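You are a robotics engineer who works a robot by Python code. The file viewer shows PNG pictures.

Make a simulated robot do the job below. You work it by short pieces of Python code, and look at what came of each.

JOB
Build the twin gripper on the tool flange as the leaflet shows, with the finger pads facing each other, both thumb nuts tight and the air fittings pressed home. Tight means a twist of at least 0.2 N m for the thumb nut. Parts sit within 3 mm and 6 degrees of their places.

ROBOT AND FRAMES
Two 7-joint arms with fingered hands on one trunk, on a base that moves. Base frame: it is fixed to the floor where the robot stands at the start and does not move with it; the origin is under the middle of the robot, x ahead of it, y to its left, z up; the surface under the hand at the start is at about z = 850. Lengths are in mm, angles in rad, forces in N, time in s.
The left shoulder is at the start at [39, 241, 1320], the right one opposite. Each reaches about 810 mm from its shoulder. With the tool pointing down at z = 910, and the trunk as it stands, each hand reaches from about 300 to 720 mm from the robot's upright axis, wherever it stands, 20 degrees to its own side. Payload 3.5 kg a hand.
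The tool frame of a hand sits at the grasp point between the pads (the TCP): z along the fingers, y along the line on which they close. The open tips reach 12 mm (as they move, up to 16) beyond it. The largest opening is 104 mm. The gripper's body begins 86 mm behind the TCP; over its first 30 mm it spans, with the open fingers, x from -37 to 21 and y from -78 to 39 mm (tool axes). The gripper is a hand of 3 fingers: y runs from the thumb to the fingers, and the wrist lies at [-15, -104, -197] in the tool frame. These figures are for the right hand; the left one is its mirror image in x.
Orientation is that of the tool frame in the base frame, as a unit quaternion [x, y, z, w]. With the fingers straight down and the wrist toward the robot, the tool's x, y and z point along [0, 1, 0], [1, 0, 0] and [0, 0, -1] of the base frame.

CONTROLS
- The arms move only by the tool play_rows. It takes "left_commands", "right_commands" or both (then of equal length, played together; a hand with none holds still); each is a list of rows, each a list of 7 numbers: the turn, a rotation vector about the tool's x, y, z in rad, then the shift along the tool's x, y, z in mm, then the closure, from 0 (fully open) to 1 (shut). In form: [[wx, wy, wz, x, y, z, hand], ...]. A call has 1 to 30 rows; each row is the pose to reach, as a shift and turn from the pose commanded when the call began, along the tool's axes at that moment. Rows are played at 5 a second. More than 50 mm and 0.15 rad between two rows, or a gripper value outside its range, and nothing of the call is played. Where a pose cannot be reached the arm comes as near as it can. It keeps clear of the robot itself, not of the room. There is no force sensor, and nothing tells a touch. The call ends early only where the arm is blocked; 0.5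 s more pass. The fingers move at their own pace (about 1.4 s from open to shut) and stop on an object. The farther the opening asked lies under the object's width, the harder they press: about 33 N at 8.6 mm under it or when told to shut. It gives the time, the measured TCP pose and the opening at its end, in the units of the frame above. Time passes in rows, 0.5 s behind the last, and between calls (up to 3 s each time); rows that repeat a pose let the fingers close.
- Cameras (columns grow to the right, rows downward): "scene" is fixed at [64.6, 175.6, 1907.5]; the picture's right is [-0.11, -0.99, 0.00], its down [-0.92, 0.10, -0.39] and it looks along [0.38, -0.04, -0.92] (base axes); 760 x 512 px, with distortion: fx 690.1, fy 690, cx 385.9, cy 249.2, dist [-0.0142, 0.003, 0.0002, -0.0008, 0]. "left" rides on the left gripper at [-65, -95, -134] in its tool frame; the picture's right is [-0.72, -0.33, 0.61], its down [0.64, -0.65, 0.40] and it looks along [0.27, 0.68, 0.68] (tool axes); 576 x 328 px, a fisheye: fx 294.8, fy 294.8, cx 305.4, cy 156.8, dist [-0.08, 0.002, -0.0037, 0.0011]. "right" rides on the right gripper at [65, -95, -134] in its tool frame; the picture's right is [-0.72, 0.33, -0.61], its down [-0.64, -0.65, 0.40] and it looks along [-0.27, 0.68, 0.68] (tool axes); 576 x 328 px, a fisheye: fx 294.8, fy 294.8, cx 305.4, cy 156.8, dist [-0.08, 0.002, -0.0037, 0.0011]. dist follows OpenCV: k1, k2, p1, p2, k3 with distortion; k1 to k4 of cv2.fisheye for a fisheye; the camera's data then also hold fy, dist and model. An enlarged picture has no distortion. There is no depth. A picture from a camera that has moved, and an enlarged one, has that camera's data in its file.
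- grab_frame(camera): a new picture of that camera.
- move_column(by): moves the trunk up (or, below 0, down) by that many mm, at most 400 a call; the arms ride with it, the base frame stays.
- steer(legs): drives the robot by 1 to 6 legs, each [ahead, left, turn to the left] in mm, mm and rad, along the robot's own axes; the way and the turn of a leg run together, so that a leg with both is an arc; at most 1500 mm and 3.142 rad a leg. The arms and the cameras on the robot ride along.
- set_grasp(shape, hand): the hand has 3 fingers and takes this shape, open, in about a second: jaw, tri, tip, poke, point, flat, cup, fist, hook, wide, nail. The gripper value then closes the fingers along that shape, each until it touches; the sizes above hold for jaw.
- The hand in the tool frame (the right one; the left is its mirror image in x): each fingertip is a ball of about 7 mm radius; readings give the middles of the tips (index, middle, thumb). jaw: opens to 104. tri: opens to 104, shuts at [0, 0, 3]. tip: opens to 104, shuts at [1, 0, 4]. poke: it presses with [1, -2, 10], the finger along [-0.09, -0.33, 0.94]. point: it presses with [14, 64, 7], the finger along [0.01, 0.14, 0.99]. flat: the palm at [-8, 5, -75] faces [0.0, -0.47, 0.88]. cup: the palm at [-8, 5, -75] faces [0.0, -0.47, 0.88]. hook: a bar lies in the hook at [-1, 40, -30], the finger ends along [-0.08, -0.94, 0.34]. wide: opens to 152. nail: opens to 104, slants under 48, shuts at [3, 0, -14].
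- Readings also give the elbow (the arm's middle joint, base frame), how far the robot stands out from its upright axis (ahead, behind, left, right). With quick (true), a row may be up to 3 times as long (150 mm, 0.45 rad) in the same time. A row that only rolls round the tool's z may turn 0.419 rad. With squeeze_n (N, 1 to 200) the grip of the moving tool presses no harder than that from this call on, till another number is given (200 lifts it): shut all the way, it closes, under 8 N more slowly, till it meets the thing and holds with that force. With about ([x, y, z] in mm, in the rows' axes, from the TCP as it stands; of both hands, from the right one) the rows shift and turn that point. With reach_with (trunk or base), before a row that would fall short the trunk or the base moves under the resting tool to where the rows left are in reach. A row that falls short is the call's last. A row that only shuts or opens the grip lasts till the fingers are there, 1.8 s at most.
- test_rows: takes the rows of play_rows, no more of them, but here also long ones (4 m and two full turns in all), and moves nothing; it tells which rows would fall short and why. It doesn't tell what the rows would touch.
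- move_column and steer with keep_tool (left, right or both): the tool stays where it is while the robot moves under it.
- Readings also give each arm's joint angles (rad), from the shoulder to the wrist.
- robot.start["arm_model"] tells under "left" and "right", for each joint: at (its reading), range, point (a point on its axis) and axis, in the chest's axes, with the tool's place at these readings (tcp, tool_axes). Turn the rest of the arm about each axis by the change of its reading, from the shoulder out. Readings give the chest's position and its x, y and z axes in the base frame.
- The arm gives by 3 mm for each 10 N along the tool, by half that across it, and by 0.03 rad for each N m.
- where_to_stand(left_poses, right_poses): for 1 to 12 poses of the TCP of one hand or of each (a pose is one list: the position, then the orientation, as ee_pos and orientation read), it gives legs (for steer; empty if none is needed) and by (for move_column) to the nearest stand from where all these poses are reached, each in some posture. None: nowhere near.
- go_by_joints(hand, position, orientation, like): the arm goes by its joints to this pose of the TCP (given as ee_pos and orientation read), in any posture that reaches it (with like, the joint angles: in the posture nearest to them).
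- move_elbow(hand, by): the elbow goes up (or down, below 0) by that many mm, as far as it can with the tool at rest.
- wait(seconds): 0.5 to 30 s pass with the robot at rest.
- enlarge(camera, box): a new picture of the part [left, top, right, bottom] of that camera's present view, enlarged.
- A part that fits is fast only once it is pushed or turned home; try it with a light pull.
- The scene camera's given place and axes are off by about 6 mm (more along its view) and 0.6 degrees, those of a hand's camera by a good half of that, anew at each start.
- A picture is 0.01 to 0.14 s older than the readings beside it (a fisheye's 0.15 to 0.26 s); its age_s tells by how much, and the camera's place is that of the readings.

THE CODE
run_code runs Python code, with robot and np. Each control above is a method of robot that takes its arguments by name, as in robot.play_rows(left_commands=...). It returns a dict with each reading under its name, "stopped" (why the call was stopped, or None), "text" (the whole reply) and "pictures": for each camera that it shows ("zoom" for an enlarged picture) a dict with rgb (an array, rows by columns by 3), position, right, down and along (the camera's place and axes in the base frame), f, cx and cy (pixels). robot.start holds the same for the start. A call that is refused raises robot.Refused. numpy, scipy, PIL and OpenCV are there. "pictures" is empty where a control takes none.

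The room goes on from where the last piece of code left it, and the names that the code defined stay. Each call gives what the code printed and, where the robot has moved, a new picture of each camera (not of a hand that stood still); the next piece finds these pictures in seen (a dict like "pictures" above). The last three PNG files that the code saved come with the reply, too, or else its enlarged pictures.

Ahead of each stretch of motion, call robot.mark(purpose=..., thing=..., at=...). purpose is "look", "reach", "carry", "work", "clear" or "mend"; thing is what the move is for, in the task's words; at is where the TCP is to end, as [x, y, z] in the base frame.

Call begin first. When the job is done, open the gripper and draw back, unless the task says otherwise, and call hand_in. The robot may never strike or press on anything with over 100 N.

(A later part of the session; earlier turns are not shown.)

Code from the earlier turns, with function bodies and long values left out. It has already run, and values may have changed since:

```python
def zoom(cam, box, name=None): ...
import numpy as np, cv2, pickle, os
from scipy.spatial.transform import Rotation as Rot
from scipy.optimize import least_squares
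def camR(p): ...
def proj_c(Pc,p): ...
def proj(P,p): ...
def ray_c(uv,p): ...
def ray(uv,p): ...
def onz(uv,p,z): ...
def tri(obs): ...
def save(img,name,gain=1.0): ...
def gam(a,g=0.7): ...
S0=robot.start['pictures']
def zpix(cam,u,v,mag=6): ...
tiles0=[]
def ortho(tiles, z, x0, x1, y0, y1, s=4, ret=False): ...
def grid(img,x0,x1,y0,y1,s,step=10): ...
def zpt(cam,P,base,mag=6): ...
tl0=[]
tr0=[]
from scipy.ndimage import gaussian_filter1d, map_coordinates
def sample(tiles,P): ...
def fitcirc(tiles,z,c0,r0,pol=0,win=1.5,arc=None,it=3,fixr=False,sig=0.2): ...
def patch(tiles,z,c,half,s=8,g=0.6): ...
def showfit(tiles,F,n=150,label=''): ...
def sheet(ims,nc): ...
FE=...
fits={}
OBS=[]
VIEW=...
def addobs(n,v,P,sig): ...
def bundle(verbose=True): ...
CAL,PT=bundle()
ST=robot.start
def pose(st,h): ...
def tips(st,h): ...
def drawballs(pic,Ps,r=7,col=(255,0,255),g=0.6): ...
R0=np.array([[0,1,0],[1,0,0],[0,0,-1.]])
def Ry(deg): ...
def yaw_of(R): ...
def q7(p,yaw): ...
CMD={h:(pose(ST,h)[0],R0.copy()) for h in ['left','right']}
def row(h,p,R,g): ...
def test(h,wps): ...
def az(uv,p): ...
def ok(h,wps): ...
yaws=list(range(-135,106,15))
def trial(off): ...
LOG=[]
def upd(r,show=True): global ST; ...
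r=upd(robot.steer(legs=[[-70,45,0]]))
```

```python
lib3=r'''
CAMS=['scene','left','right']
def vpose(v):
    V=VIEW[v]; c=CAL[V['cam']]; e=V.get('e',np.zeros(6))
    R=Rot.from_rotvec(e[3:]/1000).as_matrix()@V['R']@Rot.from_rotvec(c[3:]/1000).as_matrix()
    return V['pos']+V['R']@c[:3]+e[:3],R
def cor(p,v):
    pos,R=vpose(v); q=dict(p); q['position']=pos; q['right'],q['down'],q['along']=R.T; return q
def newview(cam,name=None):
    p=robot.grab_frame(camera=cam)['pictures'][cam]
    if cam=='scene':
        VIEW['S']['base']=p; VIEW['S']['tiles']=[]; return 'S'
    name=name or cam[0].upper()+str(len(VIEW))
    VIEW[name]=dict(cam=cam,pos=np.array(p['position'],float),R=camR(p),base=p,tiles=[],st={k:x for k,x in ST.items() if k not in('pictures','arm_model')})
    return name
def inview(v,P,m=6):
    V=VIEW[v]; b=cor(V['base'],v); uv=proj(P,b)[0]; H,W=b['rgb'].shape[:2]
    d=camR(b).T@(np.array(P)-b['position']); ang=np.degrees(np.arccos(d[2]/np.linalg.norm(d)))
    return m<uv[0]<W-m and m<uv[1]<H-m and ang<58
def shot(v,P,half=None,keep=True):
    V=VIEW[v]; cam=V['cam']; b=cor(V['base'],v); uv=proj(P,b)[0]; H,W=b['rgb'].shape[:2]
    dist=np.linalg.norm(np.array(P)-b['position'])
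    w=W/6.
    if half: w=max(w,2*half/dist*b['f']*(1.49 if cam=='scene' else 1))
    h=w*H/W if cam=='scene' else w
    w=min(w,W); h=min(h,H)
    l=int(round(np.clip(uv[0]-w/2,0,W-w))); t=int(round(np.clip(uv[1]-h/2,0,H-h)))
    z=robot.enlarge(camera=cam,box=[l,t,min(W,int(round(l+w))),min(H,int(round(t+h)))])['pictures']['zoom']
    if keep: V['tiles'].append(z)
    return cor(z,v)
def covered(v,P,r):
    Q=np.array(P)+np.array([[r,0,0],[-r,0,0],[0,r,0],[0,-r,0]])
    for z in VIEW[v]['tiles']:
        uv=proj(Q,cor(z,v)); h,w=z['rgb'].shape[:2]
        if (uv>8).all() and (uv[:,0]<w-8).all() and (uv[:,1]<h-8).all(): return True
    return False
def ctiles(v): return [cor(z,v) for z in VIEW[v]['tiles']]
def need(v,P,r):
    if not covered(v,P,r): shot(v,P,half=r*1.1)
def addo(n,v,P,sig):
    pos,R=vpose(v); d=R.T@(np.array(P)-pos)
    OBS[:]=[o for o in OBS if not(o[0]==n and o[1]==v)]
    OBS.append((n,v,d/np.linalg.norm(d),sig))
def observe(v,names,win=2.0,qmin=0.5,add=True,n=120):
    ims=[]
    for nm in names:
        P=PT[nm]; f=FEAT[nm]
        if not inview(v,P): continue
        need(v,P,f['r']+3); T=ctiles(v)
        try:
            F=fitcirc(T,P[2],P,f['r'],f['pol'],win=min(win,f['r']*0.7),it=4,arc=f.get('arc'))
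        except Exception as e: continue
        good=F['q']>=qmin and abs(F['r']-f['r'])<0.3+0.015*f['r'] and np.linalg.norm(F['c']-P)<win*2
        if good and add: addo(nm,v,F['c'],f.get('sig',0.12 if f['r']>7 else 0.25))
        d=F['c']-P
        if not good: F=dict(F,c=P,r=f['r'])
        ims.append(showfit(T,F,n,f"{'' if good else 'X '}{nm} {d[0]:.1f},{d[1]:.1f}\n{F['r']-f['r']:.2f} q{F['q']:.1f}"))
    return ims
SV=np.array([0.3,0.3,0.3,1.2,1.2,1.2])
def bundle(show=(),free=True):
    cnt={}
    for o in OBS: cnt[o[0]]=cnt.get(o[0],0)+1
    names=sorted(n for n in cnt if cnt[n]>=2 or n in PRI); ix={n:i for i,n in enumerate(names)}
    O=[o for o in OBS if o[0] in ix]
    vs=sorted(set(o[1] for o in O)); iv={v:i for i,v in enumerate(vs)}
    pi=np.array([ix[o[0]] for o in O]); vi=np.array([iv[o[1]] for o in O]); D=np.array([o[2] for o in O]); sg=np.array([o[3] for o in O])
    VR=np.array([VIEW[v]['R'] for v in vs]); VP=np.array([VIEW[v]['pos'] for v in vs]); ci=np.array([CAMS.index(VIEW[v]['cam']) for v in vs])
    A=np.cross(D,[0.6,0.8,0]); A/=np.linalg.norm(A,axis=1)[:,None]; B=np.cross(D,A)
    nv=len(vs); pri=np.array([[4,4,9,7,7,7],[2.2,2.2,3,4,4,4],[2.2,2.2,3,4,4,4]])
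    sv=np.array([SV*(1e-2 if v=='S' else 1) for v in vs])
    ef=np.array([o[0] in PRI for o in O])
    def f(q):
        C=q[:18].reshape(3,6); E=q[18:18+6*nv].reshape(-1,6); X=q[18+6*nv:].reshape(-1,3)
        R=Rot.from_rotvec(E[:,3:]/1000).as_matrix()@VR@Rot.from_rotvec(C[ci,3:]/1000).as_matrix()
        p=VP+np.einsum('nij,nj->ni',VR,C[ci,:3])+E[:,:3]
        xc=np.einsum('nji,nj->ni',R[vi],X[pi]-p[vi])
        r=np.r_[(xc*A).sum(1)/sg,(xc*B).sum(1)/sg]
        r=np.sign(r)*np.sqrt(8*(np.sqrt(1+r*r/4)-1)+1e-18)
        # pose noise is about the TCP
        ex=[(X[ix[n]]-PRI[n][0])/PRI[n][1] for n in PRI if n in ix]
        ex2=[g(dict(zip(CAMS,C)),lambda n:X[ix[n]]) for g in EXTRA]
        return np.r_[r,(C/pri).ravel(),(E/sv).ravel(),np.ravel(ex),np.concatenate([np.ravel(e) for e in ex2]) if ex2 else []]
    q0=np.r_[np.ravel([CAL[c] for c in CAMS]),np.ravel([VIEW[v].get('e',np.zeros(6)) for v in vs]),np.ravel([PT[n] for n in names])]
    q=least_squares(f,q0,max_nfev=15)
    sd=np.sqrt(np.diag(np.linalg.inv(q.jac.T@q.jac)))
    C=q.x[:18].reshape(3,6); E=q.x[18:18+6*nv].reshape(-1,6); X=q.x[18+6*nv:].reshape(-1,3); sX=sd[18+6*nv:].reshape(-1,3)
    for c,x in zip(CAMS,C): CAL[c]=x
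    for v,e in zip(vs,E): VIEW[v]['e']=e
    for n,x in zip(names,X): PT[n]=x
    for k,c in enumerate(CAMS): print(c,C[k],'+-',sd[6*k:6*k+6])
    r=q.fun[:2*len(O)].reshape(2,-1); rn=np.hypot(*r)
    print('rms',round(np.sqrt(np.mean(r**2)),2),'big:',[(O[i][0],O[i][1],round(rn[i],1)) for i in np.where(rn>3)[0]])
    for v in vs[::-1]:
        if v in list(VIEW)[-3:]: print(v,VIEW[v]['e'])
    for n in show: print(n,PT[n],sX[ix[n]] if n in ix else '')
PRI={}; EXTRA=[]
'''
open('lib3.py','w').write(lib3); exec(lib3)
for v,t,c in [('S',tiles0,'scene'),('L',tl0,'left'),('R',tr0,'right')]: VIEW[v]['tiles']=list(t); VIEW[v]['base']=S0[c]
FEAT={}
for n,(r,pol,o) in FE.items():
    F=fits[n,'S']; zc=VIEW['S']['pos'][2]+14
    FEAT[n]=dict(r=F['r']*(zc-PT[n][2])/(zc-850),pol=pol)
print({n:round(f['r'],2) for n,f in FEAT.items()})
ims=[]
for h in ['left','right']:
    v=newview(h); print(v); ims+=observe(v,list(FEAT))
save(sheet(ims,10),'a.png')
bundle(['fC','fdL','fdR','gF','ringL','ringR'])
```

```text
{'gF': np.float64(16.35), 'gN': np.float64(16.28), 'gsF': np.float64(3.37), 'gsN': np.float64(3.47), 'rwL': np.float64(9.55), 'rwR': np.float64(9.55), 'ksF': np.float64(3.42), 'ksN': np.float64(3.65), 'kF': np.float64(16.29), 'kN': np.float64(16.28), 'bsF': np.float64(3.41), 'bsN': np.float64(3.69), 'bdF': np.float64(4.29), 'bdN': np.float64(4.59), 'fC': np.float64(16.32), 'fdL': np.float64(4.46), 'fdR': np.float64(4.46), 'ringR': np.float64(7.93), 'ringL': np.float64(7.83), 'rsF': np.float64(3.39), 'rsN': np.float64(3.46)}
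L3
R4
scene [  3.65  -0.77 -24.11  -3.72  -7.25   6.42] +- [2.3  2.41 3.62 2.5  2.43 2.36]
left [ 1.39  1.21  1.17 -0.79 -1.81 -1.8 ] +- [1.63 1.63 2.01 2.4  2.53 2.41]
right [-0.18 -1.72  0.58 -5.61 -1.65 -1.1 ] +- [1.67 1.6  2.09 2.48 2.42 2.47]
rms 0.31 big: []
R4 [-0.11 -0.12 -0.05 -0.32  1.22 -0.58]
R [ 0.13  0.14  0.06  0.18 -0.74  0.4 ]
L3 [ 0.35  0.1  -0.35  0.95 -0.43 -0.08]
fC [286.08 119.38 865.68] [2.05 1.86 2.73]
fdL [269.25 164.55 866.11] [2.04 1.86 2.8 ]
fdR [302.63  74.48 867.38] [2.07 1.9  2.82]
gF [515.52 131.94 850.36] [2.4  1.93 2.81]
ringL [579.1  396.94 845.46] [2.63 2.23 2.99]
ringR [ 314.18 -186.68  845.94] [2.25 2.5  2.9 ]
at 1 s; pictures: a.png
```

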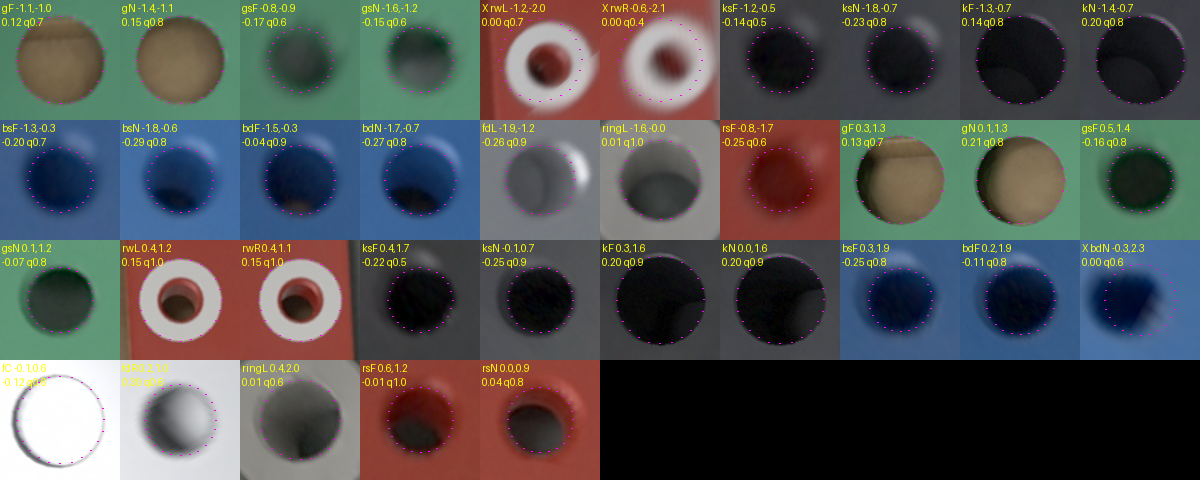

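```python
r=upd(robot.move_column(by=-110))
ims=[]
for h in ['left','right']:
    v=newview(h); print(v); ims+=observe(v,list(FEAT))
save(sheet(ims,10),'a.png')
bundle(['fC','fdL','fdR','gF','ringL','ringR'])
print(np.linalg.norm(PT['gsF']-PT['gsN']),np.linalg.norm(PT['gF']-PT['gN']))
```

```text
time: 3.4
left_ee_pos: [330.6, 412.0, 1037.5]
left_orientation: [0.707, 0.707, 0.001, 0.0]
left_finger_gap: 103.6
left_shape: jaw
left_fingertips: [[-5.9, 57.6, 2.7], [10.3, 59.8, 4.4], [0.7, -58.7, 1.3]]
left_joint angles: [0.154, 1.164, 0.304, 2.37, 1.093, -1.574, 0.613]
left_elbow: [23.8, 564.4, 1100.6]
right_ee_pos: [393.7, -37.7, 985.7]
right_orientation: [0.707, 0.708, -0.001, 0.0]
right_finger_gap: 103.4
right_shape: jaw
right_fingertips: [[5.9, 58.2, 2.8], [-11.6, 58.6, 4.4], [-0.2, -58.4, 2.3]]
right_joint angles: [0.562, -0.215, -0.394, 2.14, -0.304, -2.007, 0.223]
right_elbow: [141.5, -119.8, 955.4]
trunk travel left (down, up): [-305.0, 449.0]
robot x, y, heading: [-76.8, 47.1, -0.001]
stands out: [541.0, 240.0, 597.0, 303.0]
chest position: [-26.9, 45.8, 1212.0]
chest axes: [[0.9925, 0.0001, -0.1225], [-0.0001, 1.0, 0.0001], [0.1225, -0.0001, 0.9925]]
L5
R6
scene [  1.85  -0.59 -18.83  -3.65  -4.45   4.79] +- [2.22 2.31 2.68 2.17 2.21 2.18]
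left [ 2.8   0.77  0.57  0.28 -0.76 -4.05] +- [1.58 1.57 1.99 2.14 2.23 2.1 ]
right [-0.27 -2.71 -0.49 -5.97 -0.68 -4.4 ] +- [1.61 1.56 2.03 2.34 2.13 2.11]
rms 0.34 big: []
R6 [ 0.21  0.26 -0.32 -0.02 -0.13  2.37]
R4 [-0.12 -0.32  0.07 -0.75  0.87 -1.83]
L5 [-0.38  0.26  0.14  1.27  0.01 -0.1 ]
fC [285.98 118.17 869.54] [1.91 1.72 2.15]
fdL [269.25 162.94 869.71] [1.91 1.73 2.27]
fdR [302.43  73.64 871.34] [1.93 1.74 2.28]
gF [513.52 130.66 854.34] [2.02 1.82 2.2 ]
ringL [576.48 393.48 848.54] [2.13 1.97 2.32]
ringR [ 314.04 -185.55  850.71] [2.12 2.01 2.36]
147.92884372428676 60.85830162002619
at 3 s; pictures: scene, right, left, a.png
```

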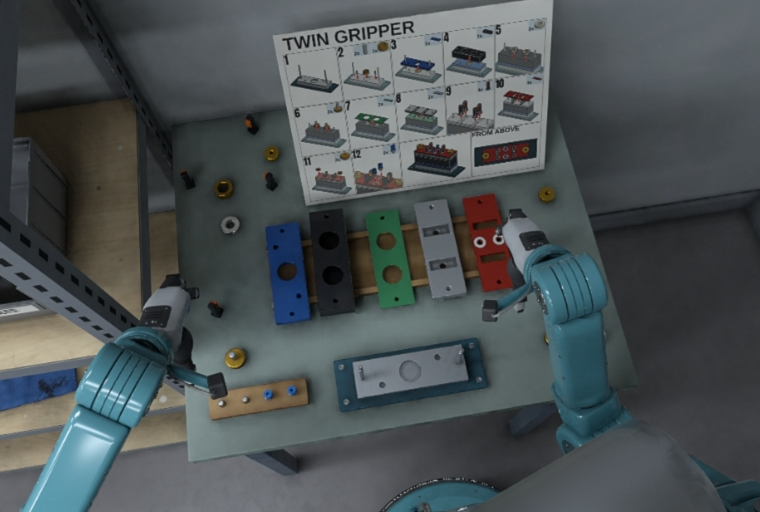

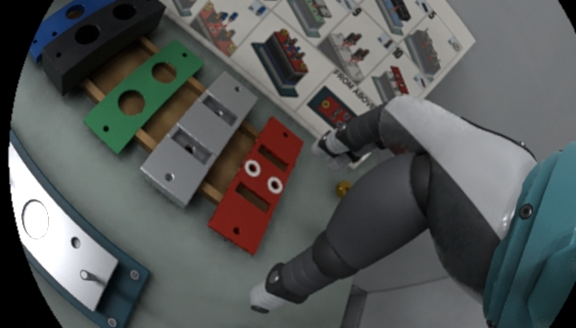

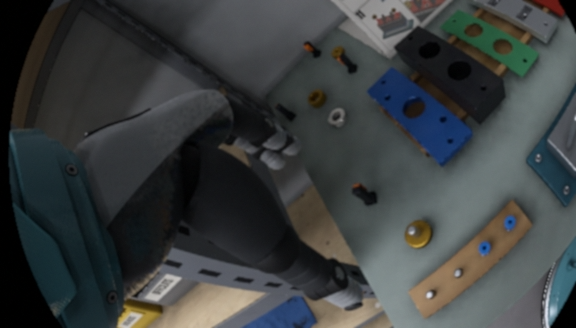

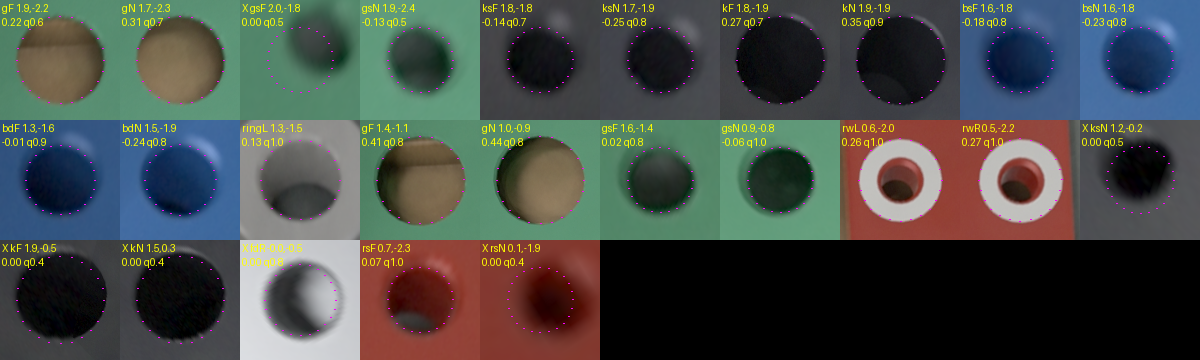

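```python
SV[:]=[0.6,0.6,0.6,1.6,1.6,1.6]
bundle(['fC','dow1','dow2','fit1','studR','leafL'])
newview('scene')
a=shot('L5',(PT['dow1']+PT['dow2'])/2); b=shot('L5',(PT['fit1']+PT['fit2'])/2); c=shot('L5',PT['pistLt']-[0,0,15]); d=shot('R6',PT['studR']-[0,0,30],half=50)
save(sheet([gam(x['rgb'],0.8) for x in (a,b,c,d)],2),'a.png')
e=shot('S',(PT['dow1']+PT['dow2'])/2); f=shot('S',PT['fdL'])
save(sheet([gam(x['rgb'],0.8) for x in (e,f)],1),'b.png')
```

```text
scene [  2.22  -0.21 -18.05  -3.02  -5.05   5.74] +- [2.3  2.39 3.33 2.4  2.37 2.42]
left [ 2.7   0.47  0.57  1.13 -1.69 -3.08] +- [1.62 1.62 2.02 2.45 2.43 2.37]
right [-0.5  -2.73 -0.62 -5.08 -0.2  -3.05] +- [1.65 1.6  2.08 2.51 2.46 2.39]
rms 0.29 big: []
R6 [ 0.34  0.46 -0.42 -0.35 -0.39  2.36]
R4 [-0.06 -0.46  0.08 -0.43  1.16 -1.83]
L5 [-0.5   0.41  0.17  1.14 -0.52 -0.2 ]
fC [286.33 118.59 870.04] [1.99 1.78 2.46]
dow1 [270.5  410.11 863.73] [2.16 2.32 4.86]
dow2 [272.55 373.73 864.48] [2.13 2.17 4.85]
fit1 [274.83 338.24 871.11] [2.11 2.03 4.77]
studR [290.05  45.44 954.72] [2.01 1.85 2.92]
leafL [598.49 261.48 847.68] [2.59 2.07 3.  ]
at 3 s; pictures: a.png, b.png
```

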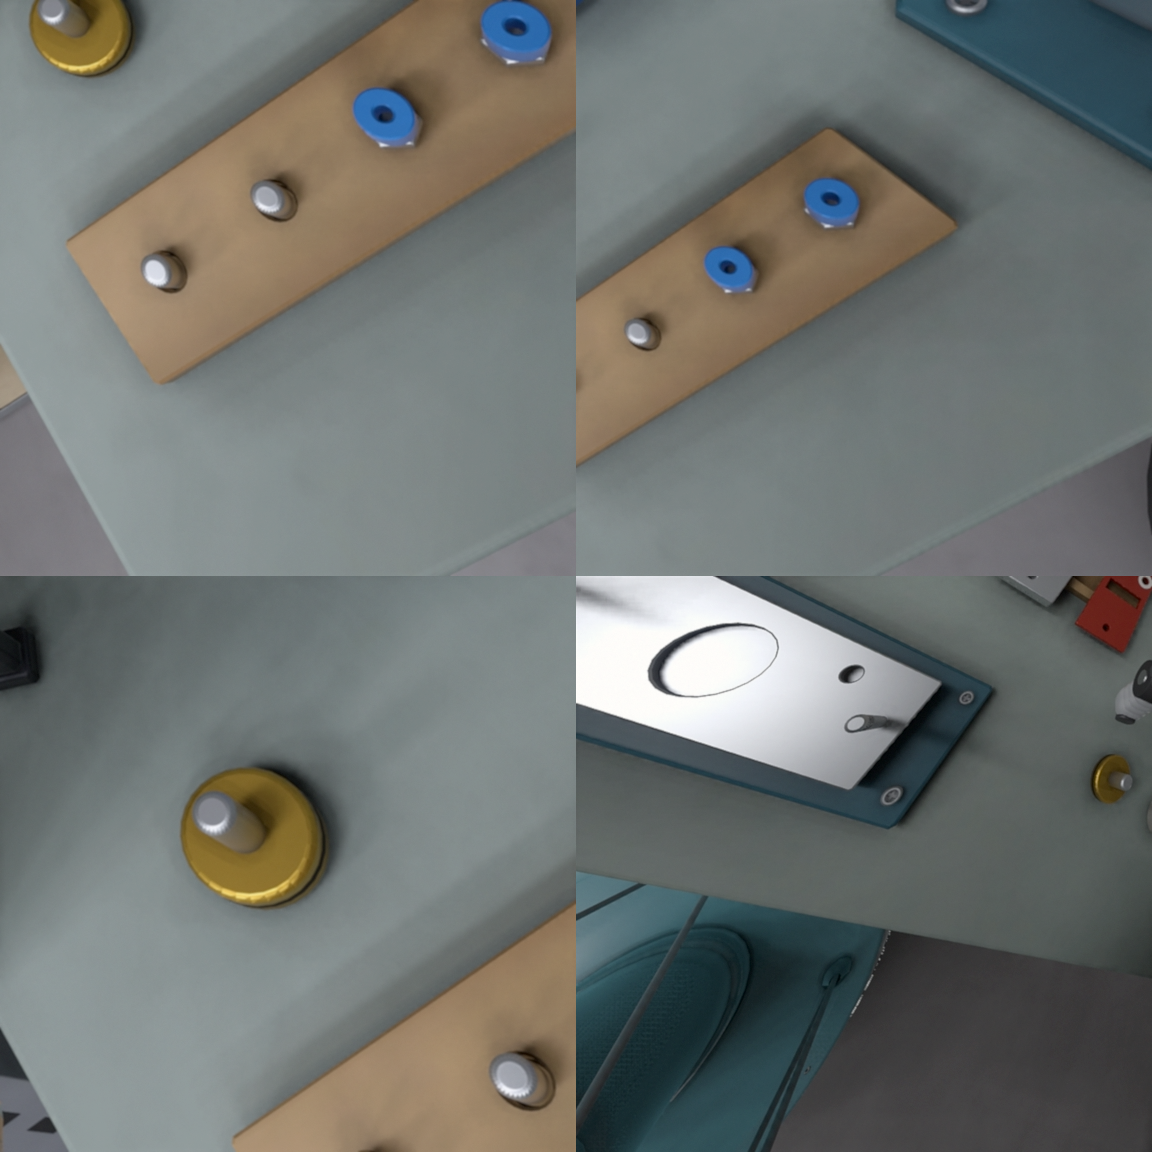

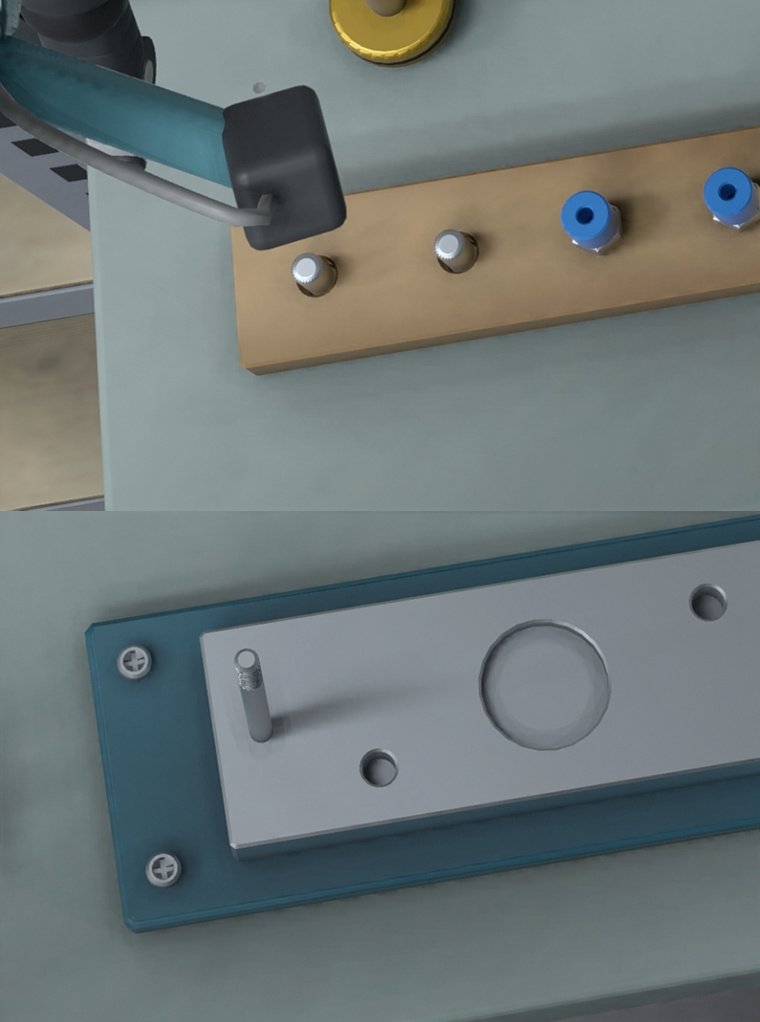

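```python
CUR=dict(scene='S',left='L5',right='R6')
_need=need
def need(v,P,r):
    if not covered(v,P,r) and CUR[VIEW[v]['cam']]==v: shot(v,P,half=r*1.1)
_nv=newview
def newview(cam):
    v=_nv(cam); CUR[cam]=v; return v
VIEW['S']['tiles']=list(tiles0)
FEAT.update(dow1=dict(r=2.7,pol=-1),dow2=dict(r=2.7,pol=-1),fit1=dict(r=2.1,pol=1),fit2=dict(r=2.1,pol=1),pistLt=dict(r=3.3,pol=-1),pistRt=dict(r=3.3,pol=0),
 scr1=dict(r=4.3,pol=-1),scr2=dict(r=4.3,pol=-1),scr3=dict(r=4.3,pol=-1),scr4=dict(r=4.3,pol=-1),nutL=dict(r=3.5,pol=1),nutR=dict(r=3.5,pol=1),bush=dict(r=10,pol=1),studR=dict(r=2.1,pol=-1))
new=['dow1','dow2','fit1','fit2','pistLt','pistRt','scr1','scr2','scr3','scr4','nutL','nutR','bush','studR']
ims=[]
for v in ['S','L','L5','R','R6']:
    ims+=observe(v,[n for n in new if (CUR[VIEW[v]['cam']]==v or covered(v,PT[n],5))],add=False,qmin=0.3)
save(sheet(ims,10),'a.png')
```

```text
at 3 s; pictures: a.png
```

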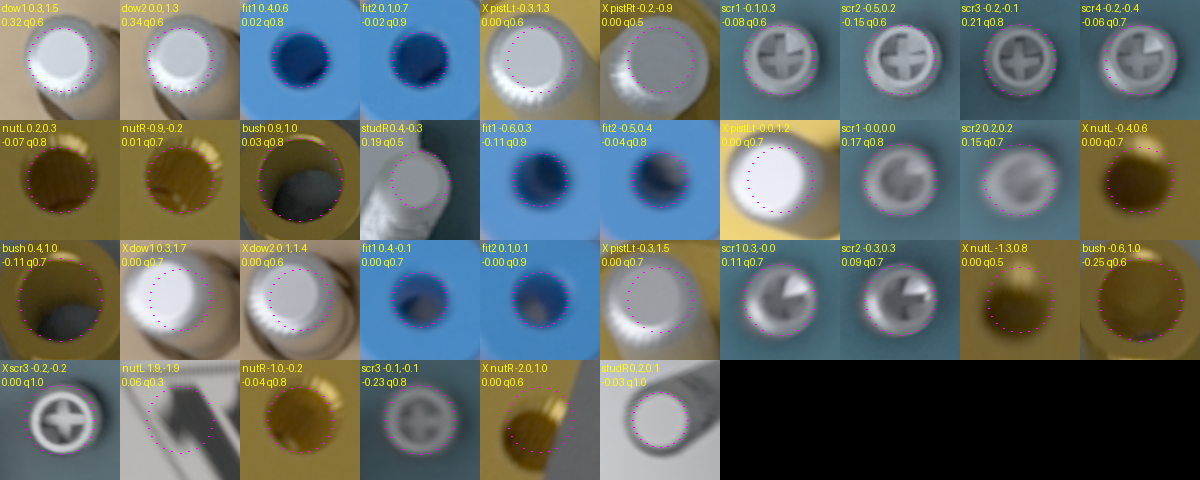

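```python
ims=[]
for v,ns in dict(S=['fit1','fit2','scr1','scr2','scr3','scr4','nutL','nutR','bush','studR'],L=['fit1','fit2','scr1','scr2','bush'],L5=['fit1','fit2','scr1','scr2','bush'],R=['nutR','scr3'],R6=['studR']).items():
    observe(v,ns,qmin=0.3)
def topfit(v,n,r,d=(0,0),pol=-1,add=True,sig=0.25,win=0.8,arc=None):
    need(v,PT[n],r+3); T=ctiles(v); c=PT[n]+[d[0],d[1],0]
    F=fitcirc(T,c[2],c,r,pol,win=win,fixr=True,it=4,arc=arc)
    if add: addo(n,v,F['c'],sig)
    return showfit(T,F,140,f"{n} {v} {F['c'][0]-PT[n][0]:.1f},{F['c'][1]-PT[n][1]:.1f} q{F['q']:.1f}")
for v in ['S','L','L5']:
    for n,r in [('dow1',2.45),('dow2',2.45),('pistLt',3.45)]:
        ims.append(topfit(v,n,r,d=(0.3,0.5 if v!='S' else -0.0)))
ims.append(topfit('S','pistRt',3.45,pol=0)); ims.append(topfit('R','pistRt',3.45,pol=0));ims.append(topfit('R6','pistRt',3.45,pol=0))
save(sheet(ims,6),'a.png')
bundle(['fC','dow1','dow2','fit1','fit2','studR','pistLt','pistRt','bush','nutL','nutR','scr1','scr2','scr3'])
```

```text
scene [  2.62  -0.24 -15.89  -3.07  -5.45   5.86] +- [2.22 2.29 3.27 2.31 2.32 2.38]
left [ 2.79 -0.11  0.33  0.83 -1.62 -2.89] +- [1.61 1.6  2.01 2.39 2.38 2.34]
right [-1.12 -2.86 -1.11 -4.7   1.   -2.5 ] +- [1.63 1.59 2.07 2.47 2.35 2.35]
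rms 0.43 big: []
R6 [ 0.25  0.41 -0.58 -0.02 -1.52  2.02]
R4 [ 0.05 -0.5   0.03 -0.49  1.46 -1.68]
L5 [-0.69  0.42  0.28  0.89 -0.96  0.01]
fC [286.39 118.74 871.36] [1.98 1.77 2.42]
dow1 [270.84 410.9  864.32] [2.06 2.02 2.82]
dow2 [272.74 374.27 865.09] [2.04 1.94 2.77]
fit1 [274.63 337.76 875.97] [2.01 1.87 2.64]
fit2 [276.53 301.47 876.08] [1.99 1.82 2.56]
studR [290.24  45.74 957.09] [1.93 1.74 2.44]
pistLt [342.28 391.07 873.37] [2.08 1.97 2.74]
pistRt [ 320.34 -118.57  875.58] [2.12 2.11 2.54]
bush [645.3  402.47 856.57] [2.58 2.2  2.7 ]
nutL [704.45 315.11 858.48] [3.32 2.19 4.07]
nutR [ 568.6  -153.43  860.26] [2.6  2.38 3.07]
scr1 [307.95 224.16 855.45] [2.   1.8  2.52]
scr2 [253.59 221.38 855.53] [1.99 1.8  2.52]
scr3 [319.04  16.76 857.15] [2.09 1.91 3.1 ]
at 3 s; pictures: a.png
```

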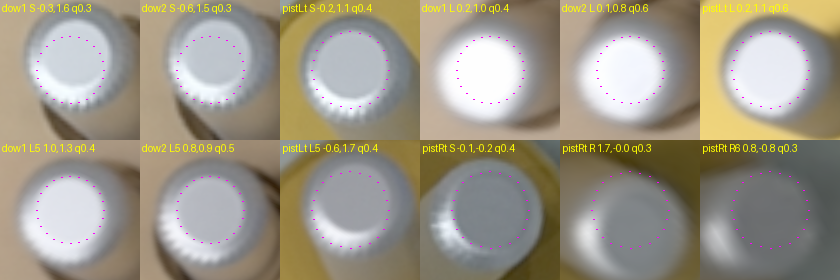

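```python
lib4=r'''
from scipy.spatial.transform import Slerp
def asR(y): return Ry(y) if np.isscalar(y) else np.array(y)
def dense(h,wps,rnd):
    # wps: (pos, yaw|R|None, grip|None)
    P=[CMD[h][0]];Rr=[CMD[h][1]];G=[GR[h]]
    for w in wps:
        P.append(np.array(w[0],float)); Rr.append(Rr[-1] if len(w)<2 or w[1] is None else asR(w[1])); G.append(G[-1] if len(w)<3 or w[2] is None else w[2])
    L=[0]
    for i in range(1,len(P)):
        a=np.linalg.norm(Rot.from_matrix(Rr[i-1].T@Rr[i]).as_rotvec())
        L.append(L[-1]+max(np.linalg.norm(P[i]-P[i-1]),a*300,abs(G[i]-G[i-1])*30,1e-3))
    s=np.linspace(0,L[-1],400); P=np.array(P)
    X=np.c_[[np.interp(s,L,P[:,k]) for k in range(3)]].T
    Q=Slerp(L,Rot.from_matrix(Rr))(s).as_quat()
    for i in range(1,len(Q)):
        if Q[i]@Q[i-1]<0: Q[i]*=-1
    g=np.interp(s,L,G); Z=np.c_[X,Q,g]
    if rnd>0 and len(wps)>1:
        sg=min(rnd/(L[-1]/399),60); n=min(int(4*sg)+1,398)
        Zp=np.r_[2*Z[0]-Z[n:0:-1],Z,2*Z[-1]-Z[-2:-n-2:-1]]
        Z=gaussian_filter1d(Zp,sg,axis=0)[n:-n]
    return s,Z
def prof(n,a,b):
    t=(np.arange(n)+0.5); v=np.minimum(1,np.minimum(t/max(a,1e-6),(n-t)/max(b,1e-6))); c=np.cumsum(v); return c/c[-1]
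def nrows(L,v,a,b): 
    for n in range(1,200):
        if np.diff(np.r_[0,prof(n,a,b)]).max()*L<=v: return n
def mkrows(paths,v=40,rnd=10,acc=2,dec=3,n=None):
    D={h:dense(h,w,rnd) for h,w in paths.items()}
    n=n or max(nrows(s[-1],v,acc,dec) for s,Z in D.values())
    out={}
    for h,(s,Z) in D.items():
        u=prof(n,acc,dec)*s[-1]; Y=np.c_[[np.interp(u,s,Z[:,k]) for k in range(8)]].T
        out[h]=[(y[:3],Rot.from_quat(y[3:7]).as_matrix(),float(np.clip(y[7],0,1))) for y in Y]
    return out
def play(rows,hold=0,dry=False,**kw):
    rows={h:list(r)+[r[-1]]*hold for h,r in rows.items()}
    N=len(next(iter(rows.values())))
    for k in range(0,N,30):
        args={h+'_commands':[row(h,*x) for x in r[k:k+30]] for h,r in rows.items()}
        t=robot.test_rows(**args)['text']
        if dry or not t.startswith('every'):
            print(N,'rows:',t.split('\n')[0])
            if dry: return
            raise RuntimeError('not in reach')
        r=robot.play_rows(**args,**kw); upd(r,False)
        for h in rows:
            p,R,g=rows[h][k:k+30][-1]; CMD[h]=(np.array(p),np.array(R)); GR[h]=g
        if r.get('stopped'): print(r['text']); break
    for h in rows: rep(h)
    return r
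def rep(h):
    p,R=pose(ST,h)
    print(f"t={ST['time']} {h} pos",p,'err',p-CMD[h][0],'rot err mrad',Rot.from_matrix(R@CMD[h][1].T).as_rotvec()*1000,'yaw %.1f'%yaw_of(CMD[h][1]),'gap',ST[h+'_finger_gap'],'\n   tips',ST[h+'_fingertips'],'elbow',ST[h+'_elbow'],'q',ST[h+'_joint angles'],'chest',ST['chest position'])
def go(h,wps,v=40,rnd=10,acc=2,dec=3,n=None,**kw): return play(mkrows({h:wps},v,rnd,acc,dec,n),**kw)
def go2(L,R,v=40,rnd=10,acc=2,dec=3,n=None,**kw): return play(mkrows(dict(left=L,right=R),v,rnd,acc,dec,n),**kw)
def grip(h,g,**kw): return play({h:[(CMD[h][0],CMD[h][1],g)]},**kw)
'''
open('lib4.py','w').write(lib4); exec(lib4)
GR=dict(left=0.,right=0.)
CMD={'left':(np.array([330.0,412.3,1037.0]),R0.copy()),'right':(np.array([394.0,-37.7,986.4]),R0.copy())}
# mount from the readings
for h in ['left','right']:
    for v,V in VIEW.items():
        if V['cam']==h:
            st=V.get('st',robot.start); p,R=pose(st,h)
            print(v,R.T@(V['pos']-p),(R.T@V['R']).ravel().round(4).tolist())
go2([([271,411,905],-23,0.7)],[([400,-70,935],60,0)],dry=True)
for w in [[([271,411,862],-23),([271,411,930],-23),([320,300,985],-23),([300,190,985],-23),([270,164,960],-23),([270,164,880],-23)],
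          [([271,411,862],-23),([271,411,930],-23),([350,250,930],-23),([340,120,930],-23),([303,74,910],-23),([303,74,880],-23)]]:
    print(test('left',w)['text'])
```

```text
L [ -65.61  -95.79 -133.26] [-0.7198, 0.6405, 0.2676, -0.3247, -0.6514, 0.6858, 0.6136, 0.4067, 0.6768]
L3 [ -64.61  -96.49 -133.36] [-0.7209, 0.6398, 0.2666, -0.3248, -0.6516, 0.6854, 0.6122, 0.4075, 0.6776]
L5 [ -65.11  -96.21 -132.53] [-0.7207, 0.6398, 0.2669, -0.3267, -0.653, 0.6833, 0.6114, 0.4052, 0.6797]
R [  65.25  -94.8  -133.06] [-0.7198, -0.6407, -0.2671, 0.3255, -0.6514, 0.6854, -0.6131, 0.4064, 0.6775]
R4 [  64.95  -95.1  -132.56] [-0.7195, -0.6409, -0.2675, 0.3247, -0.6509, 0.6862, -0.6139, 0.4069, 0.6764]
R6 [  64.05  -95.6  -134.26] [-0.7222, -0.6376, -0.2682, 0.3233, -0.6539, 0.684, -0.6115, 0.4073, 0.6784]
11 rows: every row is in reach
left hand would fall short: row 4, 5, 6 (row 4: joint 4 at its end (1 is at the shoulder); short by 76.0 mm and 0.0 rad; another posture of the arm reaches the last pose; with reach_with the robot looks for a place from which the rows are in reach)
left fingertips at the last pose, as now bent (base frame): [[321.0, 136.0, 877.0], [329.0, 151.0, 876.0], [216.0, 187.0, 878.0]]
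every row is in reach
left fingertips at the last pose, as now bent (base frame): [[354.0, 46.0, 877.0], [362.0, 61.0, 876.0], [249.0, 97.0, 878.0]]
at 3 s; pictures: scene
```

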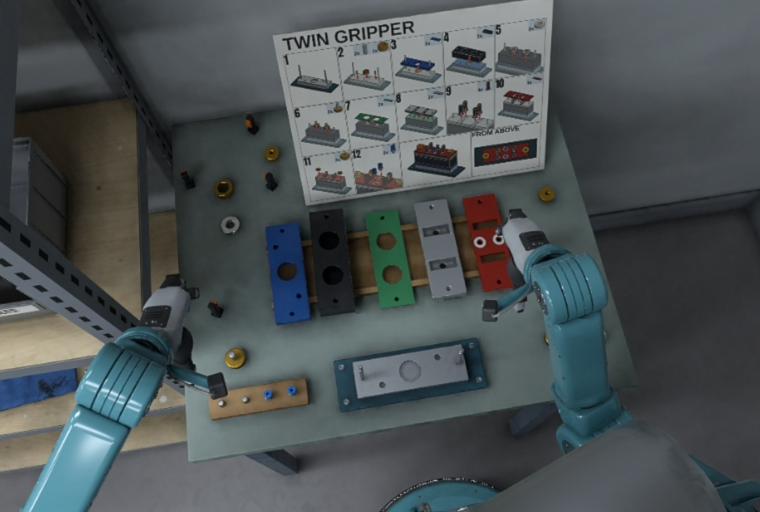

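```python
for v,V in VIEW.items(): print(v,V['pos'],V['R'][:,2].round(4).tolist(),V['R'][:,0].round(4).tolist())
robot.mark(purpose='reach',thing='first dowel',at=[271,411,900])
upd(robot.set_grasp(shape='tri',hand='left'),False); print(ST['left_fingertips'],ST['left_finger_gap'])
r=go2([([271,411,900],-23,0.72)],[([400,-70,935],60,0)])
```

```text
S [  64.6  175.6 1907.5] [0.3834, -0.0407, -0.9227] [-0.1056, -0.9944, -0.0]
L [ 305.2  302.  1279.5] [0.6848, 0.2686, -0.6774] [-0.3256, -0.7189, -0.6141]
R [ 370.1  -19.2 1229.6] [0.6848, -0.2671, -0.678] [0.3274, -0.7185, 0.6137]
L3 [ 232.9  347.6 1280.1] [0.6845, 0.2675, -0.6782] [-0.3257, -0.72, -0.6128]
R4 [ 299.1   27.5 1229.7] [0.6856, -0.2675, -0.677] [0.3266, -0.7182, 0.6144]
L5 [ 234.2  346.7 1169.8] [0.6842, 0.2678, -0.6783] [-0.3259, -0.7198, -0.6129]
R6 [ 298.2   26.4 1120. ] [0.6834, -0.2682, -0.679] [0.3252, -0.7209, 0.6121]
[[-7.6, 58.1, 2.7], [8.9, 59.2, 4.3], [0.7, -58.7, 1.3]] 101.8
t=6.9 left pos [270.4 411.3 900.2] err [-0.6  0.3  0.2] rot err mrad [ 1.1  -1.67  4.42] yaw -23.0 gap 29.7 
   tips [[-8.9, 19.3, 2.5], [8.7, 20.0, 3.0], [-0.9, -19.8, 1.6]] elbow [-81.6, 511.5, 1020.9] q [-0.396, 0.789, 0.517, 2.332, 1.063, -1.267, -0.143] chest [-26.6, 45.9, 1211.9]
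t=6.9 right pos [400.9 -68.7 935.6] err [0.9 1.3 0.6] rot err mrad [-4.38 -0.9   1.62] yaw 60.0 gap 103.4 
   tips [[5.9, 58.2, 2.8], [-11.6, 58.6, 4.4], [-0.2, -58.4, 2.3]] elbow [159.5, -275.4, 970.8] q [0.642, 0.302, -0.34, 1.936, 0.855, -1.688, -0.368] chest [-26.6, 45.9, 1211.9]
at 7 s; pictures: scene, right, left
```

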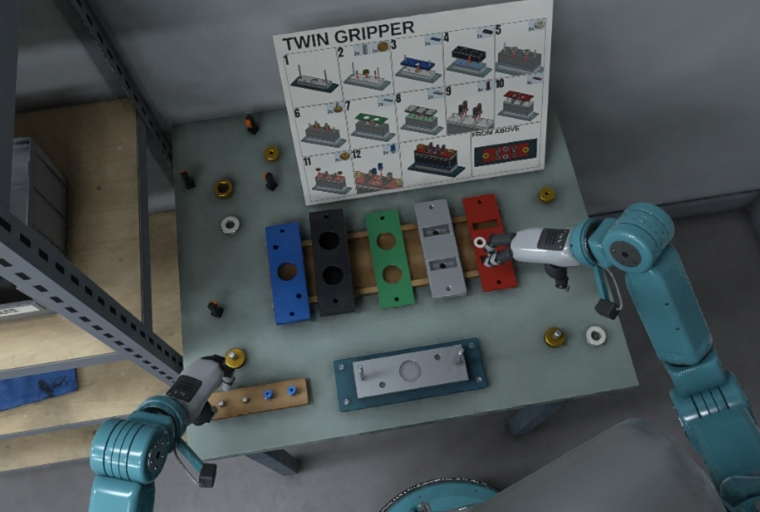

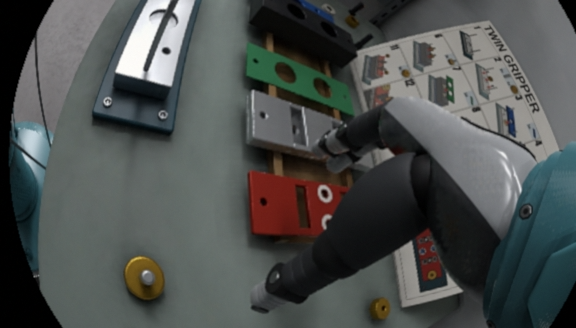

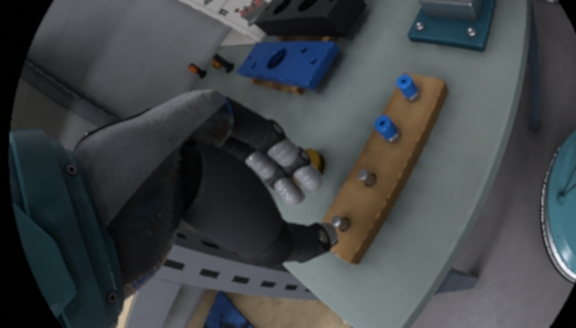

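```python
auto=[n for n in FEAT if n not in('dow1','dow2','pistLt','pistRt')]
vl=newview('left'); vr=newview('right'); print(vl,vr)
ims=observe(vl,auto,win=3)+observe(vr,auto,win=3)
save(sheet(ims,10),'a.png')
z=shot(vl,[271,411,885],half=40); z2=shot(vl,PT['dow1']-[0,0,5]); z3=shot(vl,PT['dow2']-[0,0,5]); z4=shot(vl,PT['fit1']-[0,0,10])
save(sheet([drawballs(z,tips(ST,'left')),drawballs(z2,[PT['dow1']],2.5),drawballs(z3,[PT['dow2']],2.5),drawballs(z4,[PT['fit1']],2.1)],2),'b.png')
```

```text
L7 R8
at 7 s; pictures: a.png, b.png
```

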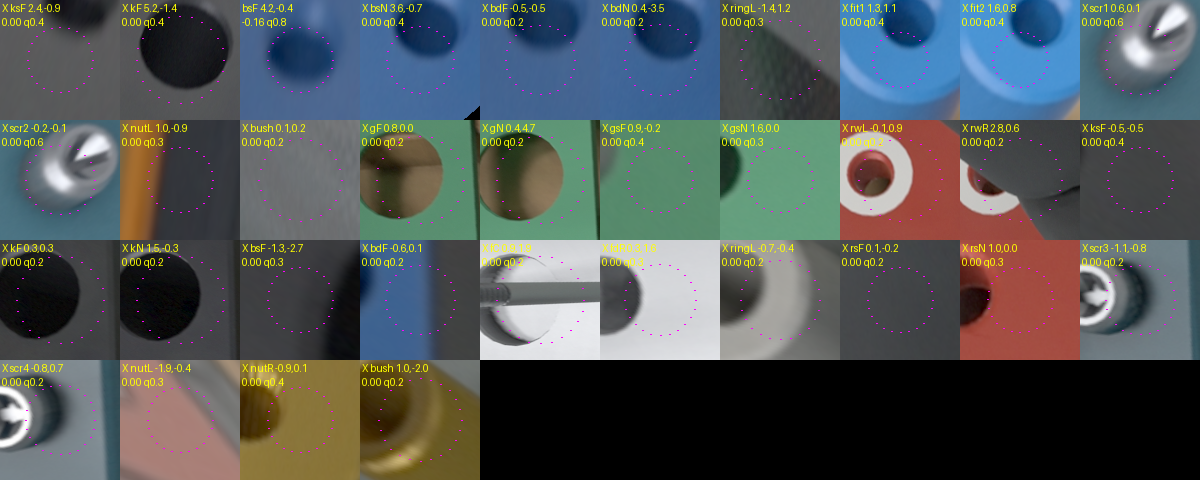

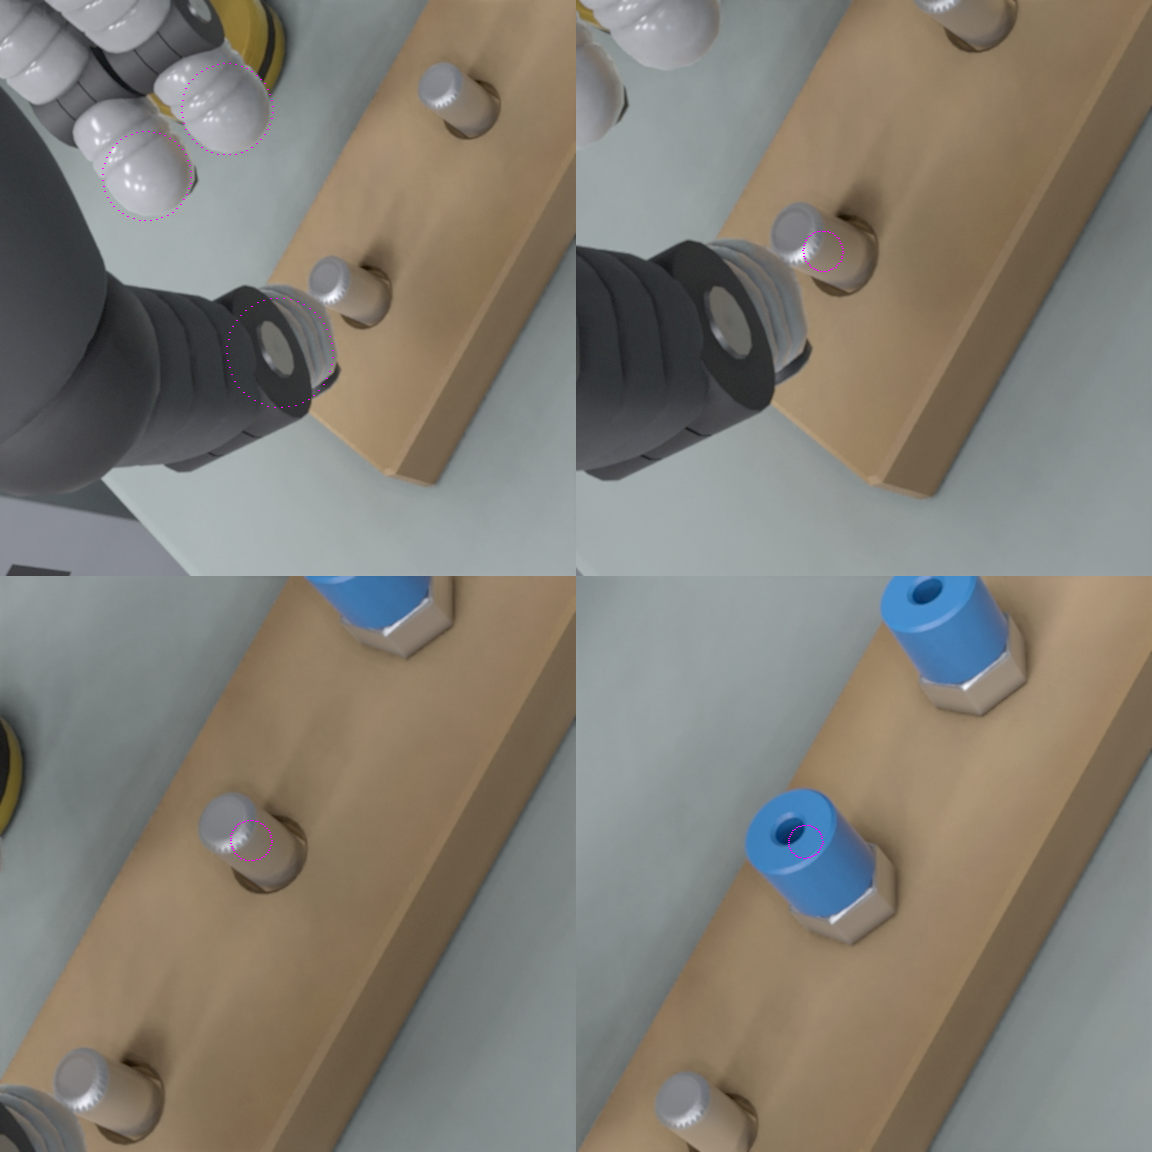

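```python
def coarse(T,P,r,pol,srch,s=4):
    half=r+srch+2; n=int(2*half*s)//2*2+1; t=(n//2-np.arange(n))/s
    X,Y=np.meshgrid(P[0]+t,P[1]+t,indexing='ij')
    I=np.sqrt(sample(T,np.stack([X,Y,np.full_like(X,P[2])],-1))).astype(np.float32)
    I=cv2.GaussianBlur(I,(0,0),1.2); gx=np.gradient(I,axis=0); gy=np.gradient(I,axis=1)
    m=int(srch*s); sc=np.zeros((2*m+1,2*m+1)); c=n//2
    for a in np.linspace(0,2*np.pi,48,endpoint=False):
        i=int(round(r*s*np.cos(a))); j=int(round(r*s*np.sin(a)))
        sl=(slice(c+i-m,c+i+m+1),slice(c+j-m,c+j+m+1))
        g=gx[sl]*np.cos(a)+gy[sl]*np.sin(a); gt=-gx[sl]*np.sin(a)+gy[sl]*np.cos(a)
        v=np.linalg.norm(g,axis=2) if pol==0 else pol*g.sum(2)/1.7
        v=v-0.7*np.linalg.norm(gt,axis=2)
        sc+=np.sign(v)*np.sqrt(np.abs(v))
    i,j=np.unravel_index(sc.argmax(),sc.shape)
    return np.array([P[0]-(i-m)/s,P[1]-(j-m)/s,P[2]])
def observe(v,names,srch=2.5,qmin=0.55,add=True,n=120,rt=0.3):
    ims=[]
    for nm in names:
        P=PT[nm]; f=FEAT[nm]
        if not inview(v,P): continue
        need(v,P,f['r']+srch+1); T=ctiles(v)
        if add: OBS[:]=[o for o in OBS if not(o[0]==nm and o[1]==v)]
        try:
            c=coarse(T,P,f['r'],f['pol'],srch)
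            F=fitcirc(T,P[2],c,f['r'],f['pol'],win=0.9,it=3,arc=f.get('arc'))
        except Exception as e: continue
        d=F['c']-P; dr=F['r']-f['r']
        good=F['q']>=qmin and abs(dr)<rt+0.02*f['r'] and np.abs(d).max()<srch+0.3
        if good and add: addo(nm,v,F['c'],f.get('sig',0.12 if f['r']>7 else 0.25))
        if not good: F=dict(F,c=P,r=f['r'])
        ims.append(showfit(T,F,n,f"{'' if good else 'X '}{nm} {d[0]:.1f},{d[1]:.1f}\n{dr:.2f} q{F['q']:.1f}"))
    return ims
def drop(v,names): OBS[:]=[o for o in OBS if not(o[0] in names and o[1]==v)]
drop(vl,auto); drop(vr,auto)
ims=observe(vl,['kF','kN','ksN','bsF','bsN','bdF','bdN','fit1','fit2'],srch=7,qmin=0.4)+observe(vr,['gF','gN','gsN','rwL','kF','kN','fC','fdR','rsN','nutR','scr3','scr4'],srch=9,qmin=0.4)
save(sheet(ims,8),'a.png')
```

```text
at 7 s; pictures: a.png
```

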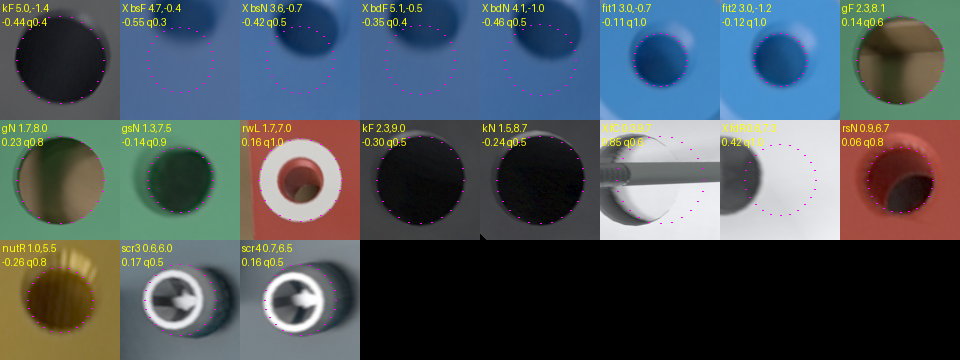

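```python
drop(vr,['scr3','scr4','nutR','rsN']); drop(vl,['kF'])
def ortho3(M): u,_,vt=np.linalg.svd(M); return u@vt
MR=dict(left=ortho3(np.array([[-0.7200,-0.3250,0.6130],[0.6405,-0.6518,0.4066],[0.2672,0.6852,0.6776]]).T),
        right=ortho3(np.array([[-0.7200,0.3250,-0.6130],[-0.6405,-0.6518,0.4066],[-0.2672,0.6852,0.6776]]).T))
MP=dict(left=np.array([-65,-95.4,-133.5]),right=np.array([65,-95.4,-133.5]))
def mount(h,c=None):
    c=CAL[h] if c is None else c
    return MP[h]+MR[h]@c[:3], MR[h]@Rot.from_rotvec(c[3:]/1000).as_matrix()
def tcp(v):
    h=VIEW[v]['cam']; pos,R=vpose(v); mp,mr=mount(h); Rt=R@mr.T
    return pos-Rt@mp,Rt
def ballfit(T,P,r=6.7,arc=(-70,70),toward=None,win=2.5):
    o=T[0]['position']; v=P-o; v/=np.linalg.norm(v); a=toward-v*(toward@v); a/=np.linalg.norm(a); b=np.cross(v,a)
    c=np.zeros(2); an=np.radians(np.linspace(*arc,60))
    for k in range(3):
        rr=np.arange(-win,win,0.05)+r
        U=np.stack([c[0]+np.cos(an)[:,None]*rr,c[1]+np.sin(an)[:,None]*rr],-1)
        I=np.sqrt(sample(T,P+U[...,:1]*a+U[...,1:]*b)); g=np.linalg.norm(gaussian_filter1d(I,3,axis=1,order=1,mode='nearest'),axis=2)
        E=U[np.arange(len(an)),g.argmax(1)]
        q=least_squares(lambda q:np.r_[np.hypot(*(E-q[:2]).T)-q[2],(q[2]-6.7)*0.5],np.r_[c,r],loss='cauchy',f_scale=0.1); c=q.x[:2]; r=q.x[2]; win=max(0.8,win*0.5)
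    return P+c[0]*a+c[1]*b,r,np.mean(np.abs(q.fun)<0.15)
EXTRA[:]=[lambda C,X:np.array([X('ringL')[2]-X('ringR')[2],X('gF')[2]-X('gN')[2],X('kF')[2]-X('kN')[2],X('rwL')[2]-X('rwR')[2],X('fdL')[2]-X('fdR')[2],X('fdL')[2]-X('fC')[2],X('fit1')[2]-X('fit2')[2],X('bsF')[2]-X('bsN')[2],X('gsF')[2]-X('gF')[2],X('gsN')[2]-X('gF')[2],X('nutL')[2]-X('nutR')[2],X('pistLt')[2]-X('pistRt')[2],X('dow1')[2]-X('dow2')[2]])/0.2]
bundle(['fC','fdL','fdR','dow1','fit1','studR','ringL','leafL','leafR'])
TIPOBS=[]
def tipobs(v,ks=(0,1),arcs=((-80,80),(-100,60))):
    h=VIEW[v]['cam']; p,R=tcp(v); tt=np.array(VIEW[v]['st'][h+'_fingertips']); tp=p+tt@R.T
    z=shot(v,tp[:2].mean(0),keep=True); out=[];rs=[]
    for k in ks:
        c,r,q=ballfit([z],tp[k],toward=R[:,2],arc=(-90,90)); out.append(c); print(k,tt[k],'seen-pred (tool)',R.T@(c-tp[k]),'r %.2f q %.2f'%(r,q))
        pos,Rc=vpose(v); d=Rc.T@(c-pos)
        if q>0.5: TIPOBS.append((h,tt[k],d/np.linalg.norm(d)))
    return drawballs(z,out,6.7)
save(sheet([tipobs(vl),tipobs(vr)],2),'a.png')
```

```text
scene [  3.46   2.15 -12.24  -3.28  -7.55   8.91] +- [1.77 1.9  2.39 1.7  1.61 1.82]
left [ 2.86  0.46 -2.23  1.22 -2.72  0.26] +- [1.28 1.15 1.53 1.81 1.62 1.69]
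right [-3.14 -2.34 -4.55 -4.46  0.06  1.15] +- [1.19 1.   1.38 1.6  1.59 1.61]
rms 0.44 big: []
R8 [ 0.04 -0.47  0.13  0.12  0.13 -0.34]
R6 [ 0.44  0.66 -0.12  0.23 -2.07  2.02]
L7 [-0.32 -0.24 -0.18 -0.17  0.49 -0.34]
fC [283.72 121.21 875.41] [0.79 0.82 1.9 ]
fdL [267.34 165.5  875.49] [0.83 0.87 1.9 ]
fdR [299.88  77.33 875.56] [0.79 0.81 1.91]
dow1 [268.83 410.98 869.67] [1.07 1.14 2.11]
fit1 [272.47 338.51 880.68] [0.97 1.   1.9 ]
studR [287.39  48.49 959.93] [0.78 0.79 2.07]
ringL [571.65 392.64 855.63] [1.14 1.17 1.93]
leafL [592.94 262.03 853.29] [1.38 1.17 2.43]
leafR [ 616.83 -157.97  852.33] [1.56 1.44 2.68]
0 [-8.9 19.3  2.5] seen-pred (tool) [-1.28  0.65 -0.01] r 6.92 q 0.66
1 [ 8.7 20.   3. ] seen-pred (tool) [-1.72  0.83  0.24] r 6.99 q 0.57
0 [ 5.9 58.2  2.8] seen-pred (tool) [ 0.44 -0.34  0.58] r 6.80 q 0.70
1 [-11.6  58.6   4.4] seen-pred (tool) [0.84 0.08 0.4 ] r 6.88 q 0.90
at 7 s; pictures: a.png
```

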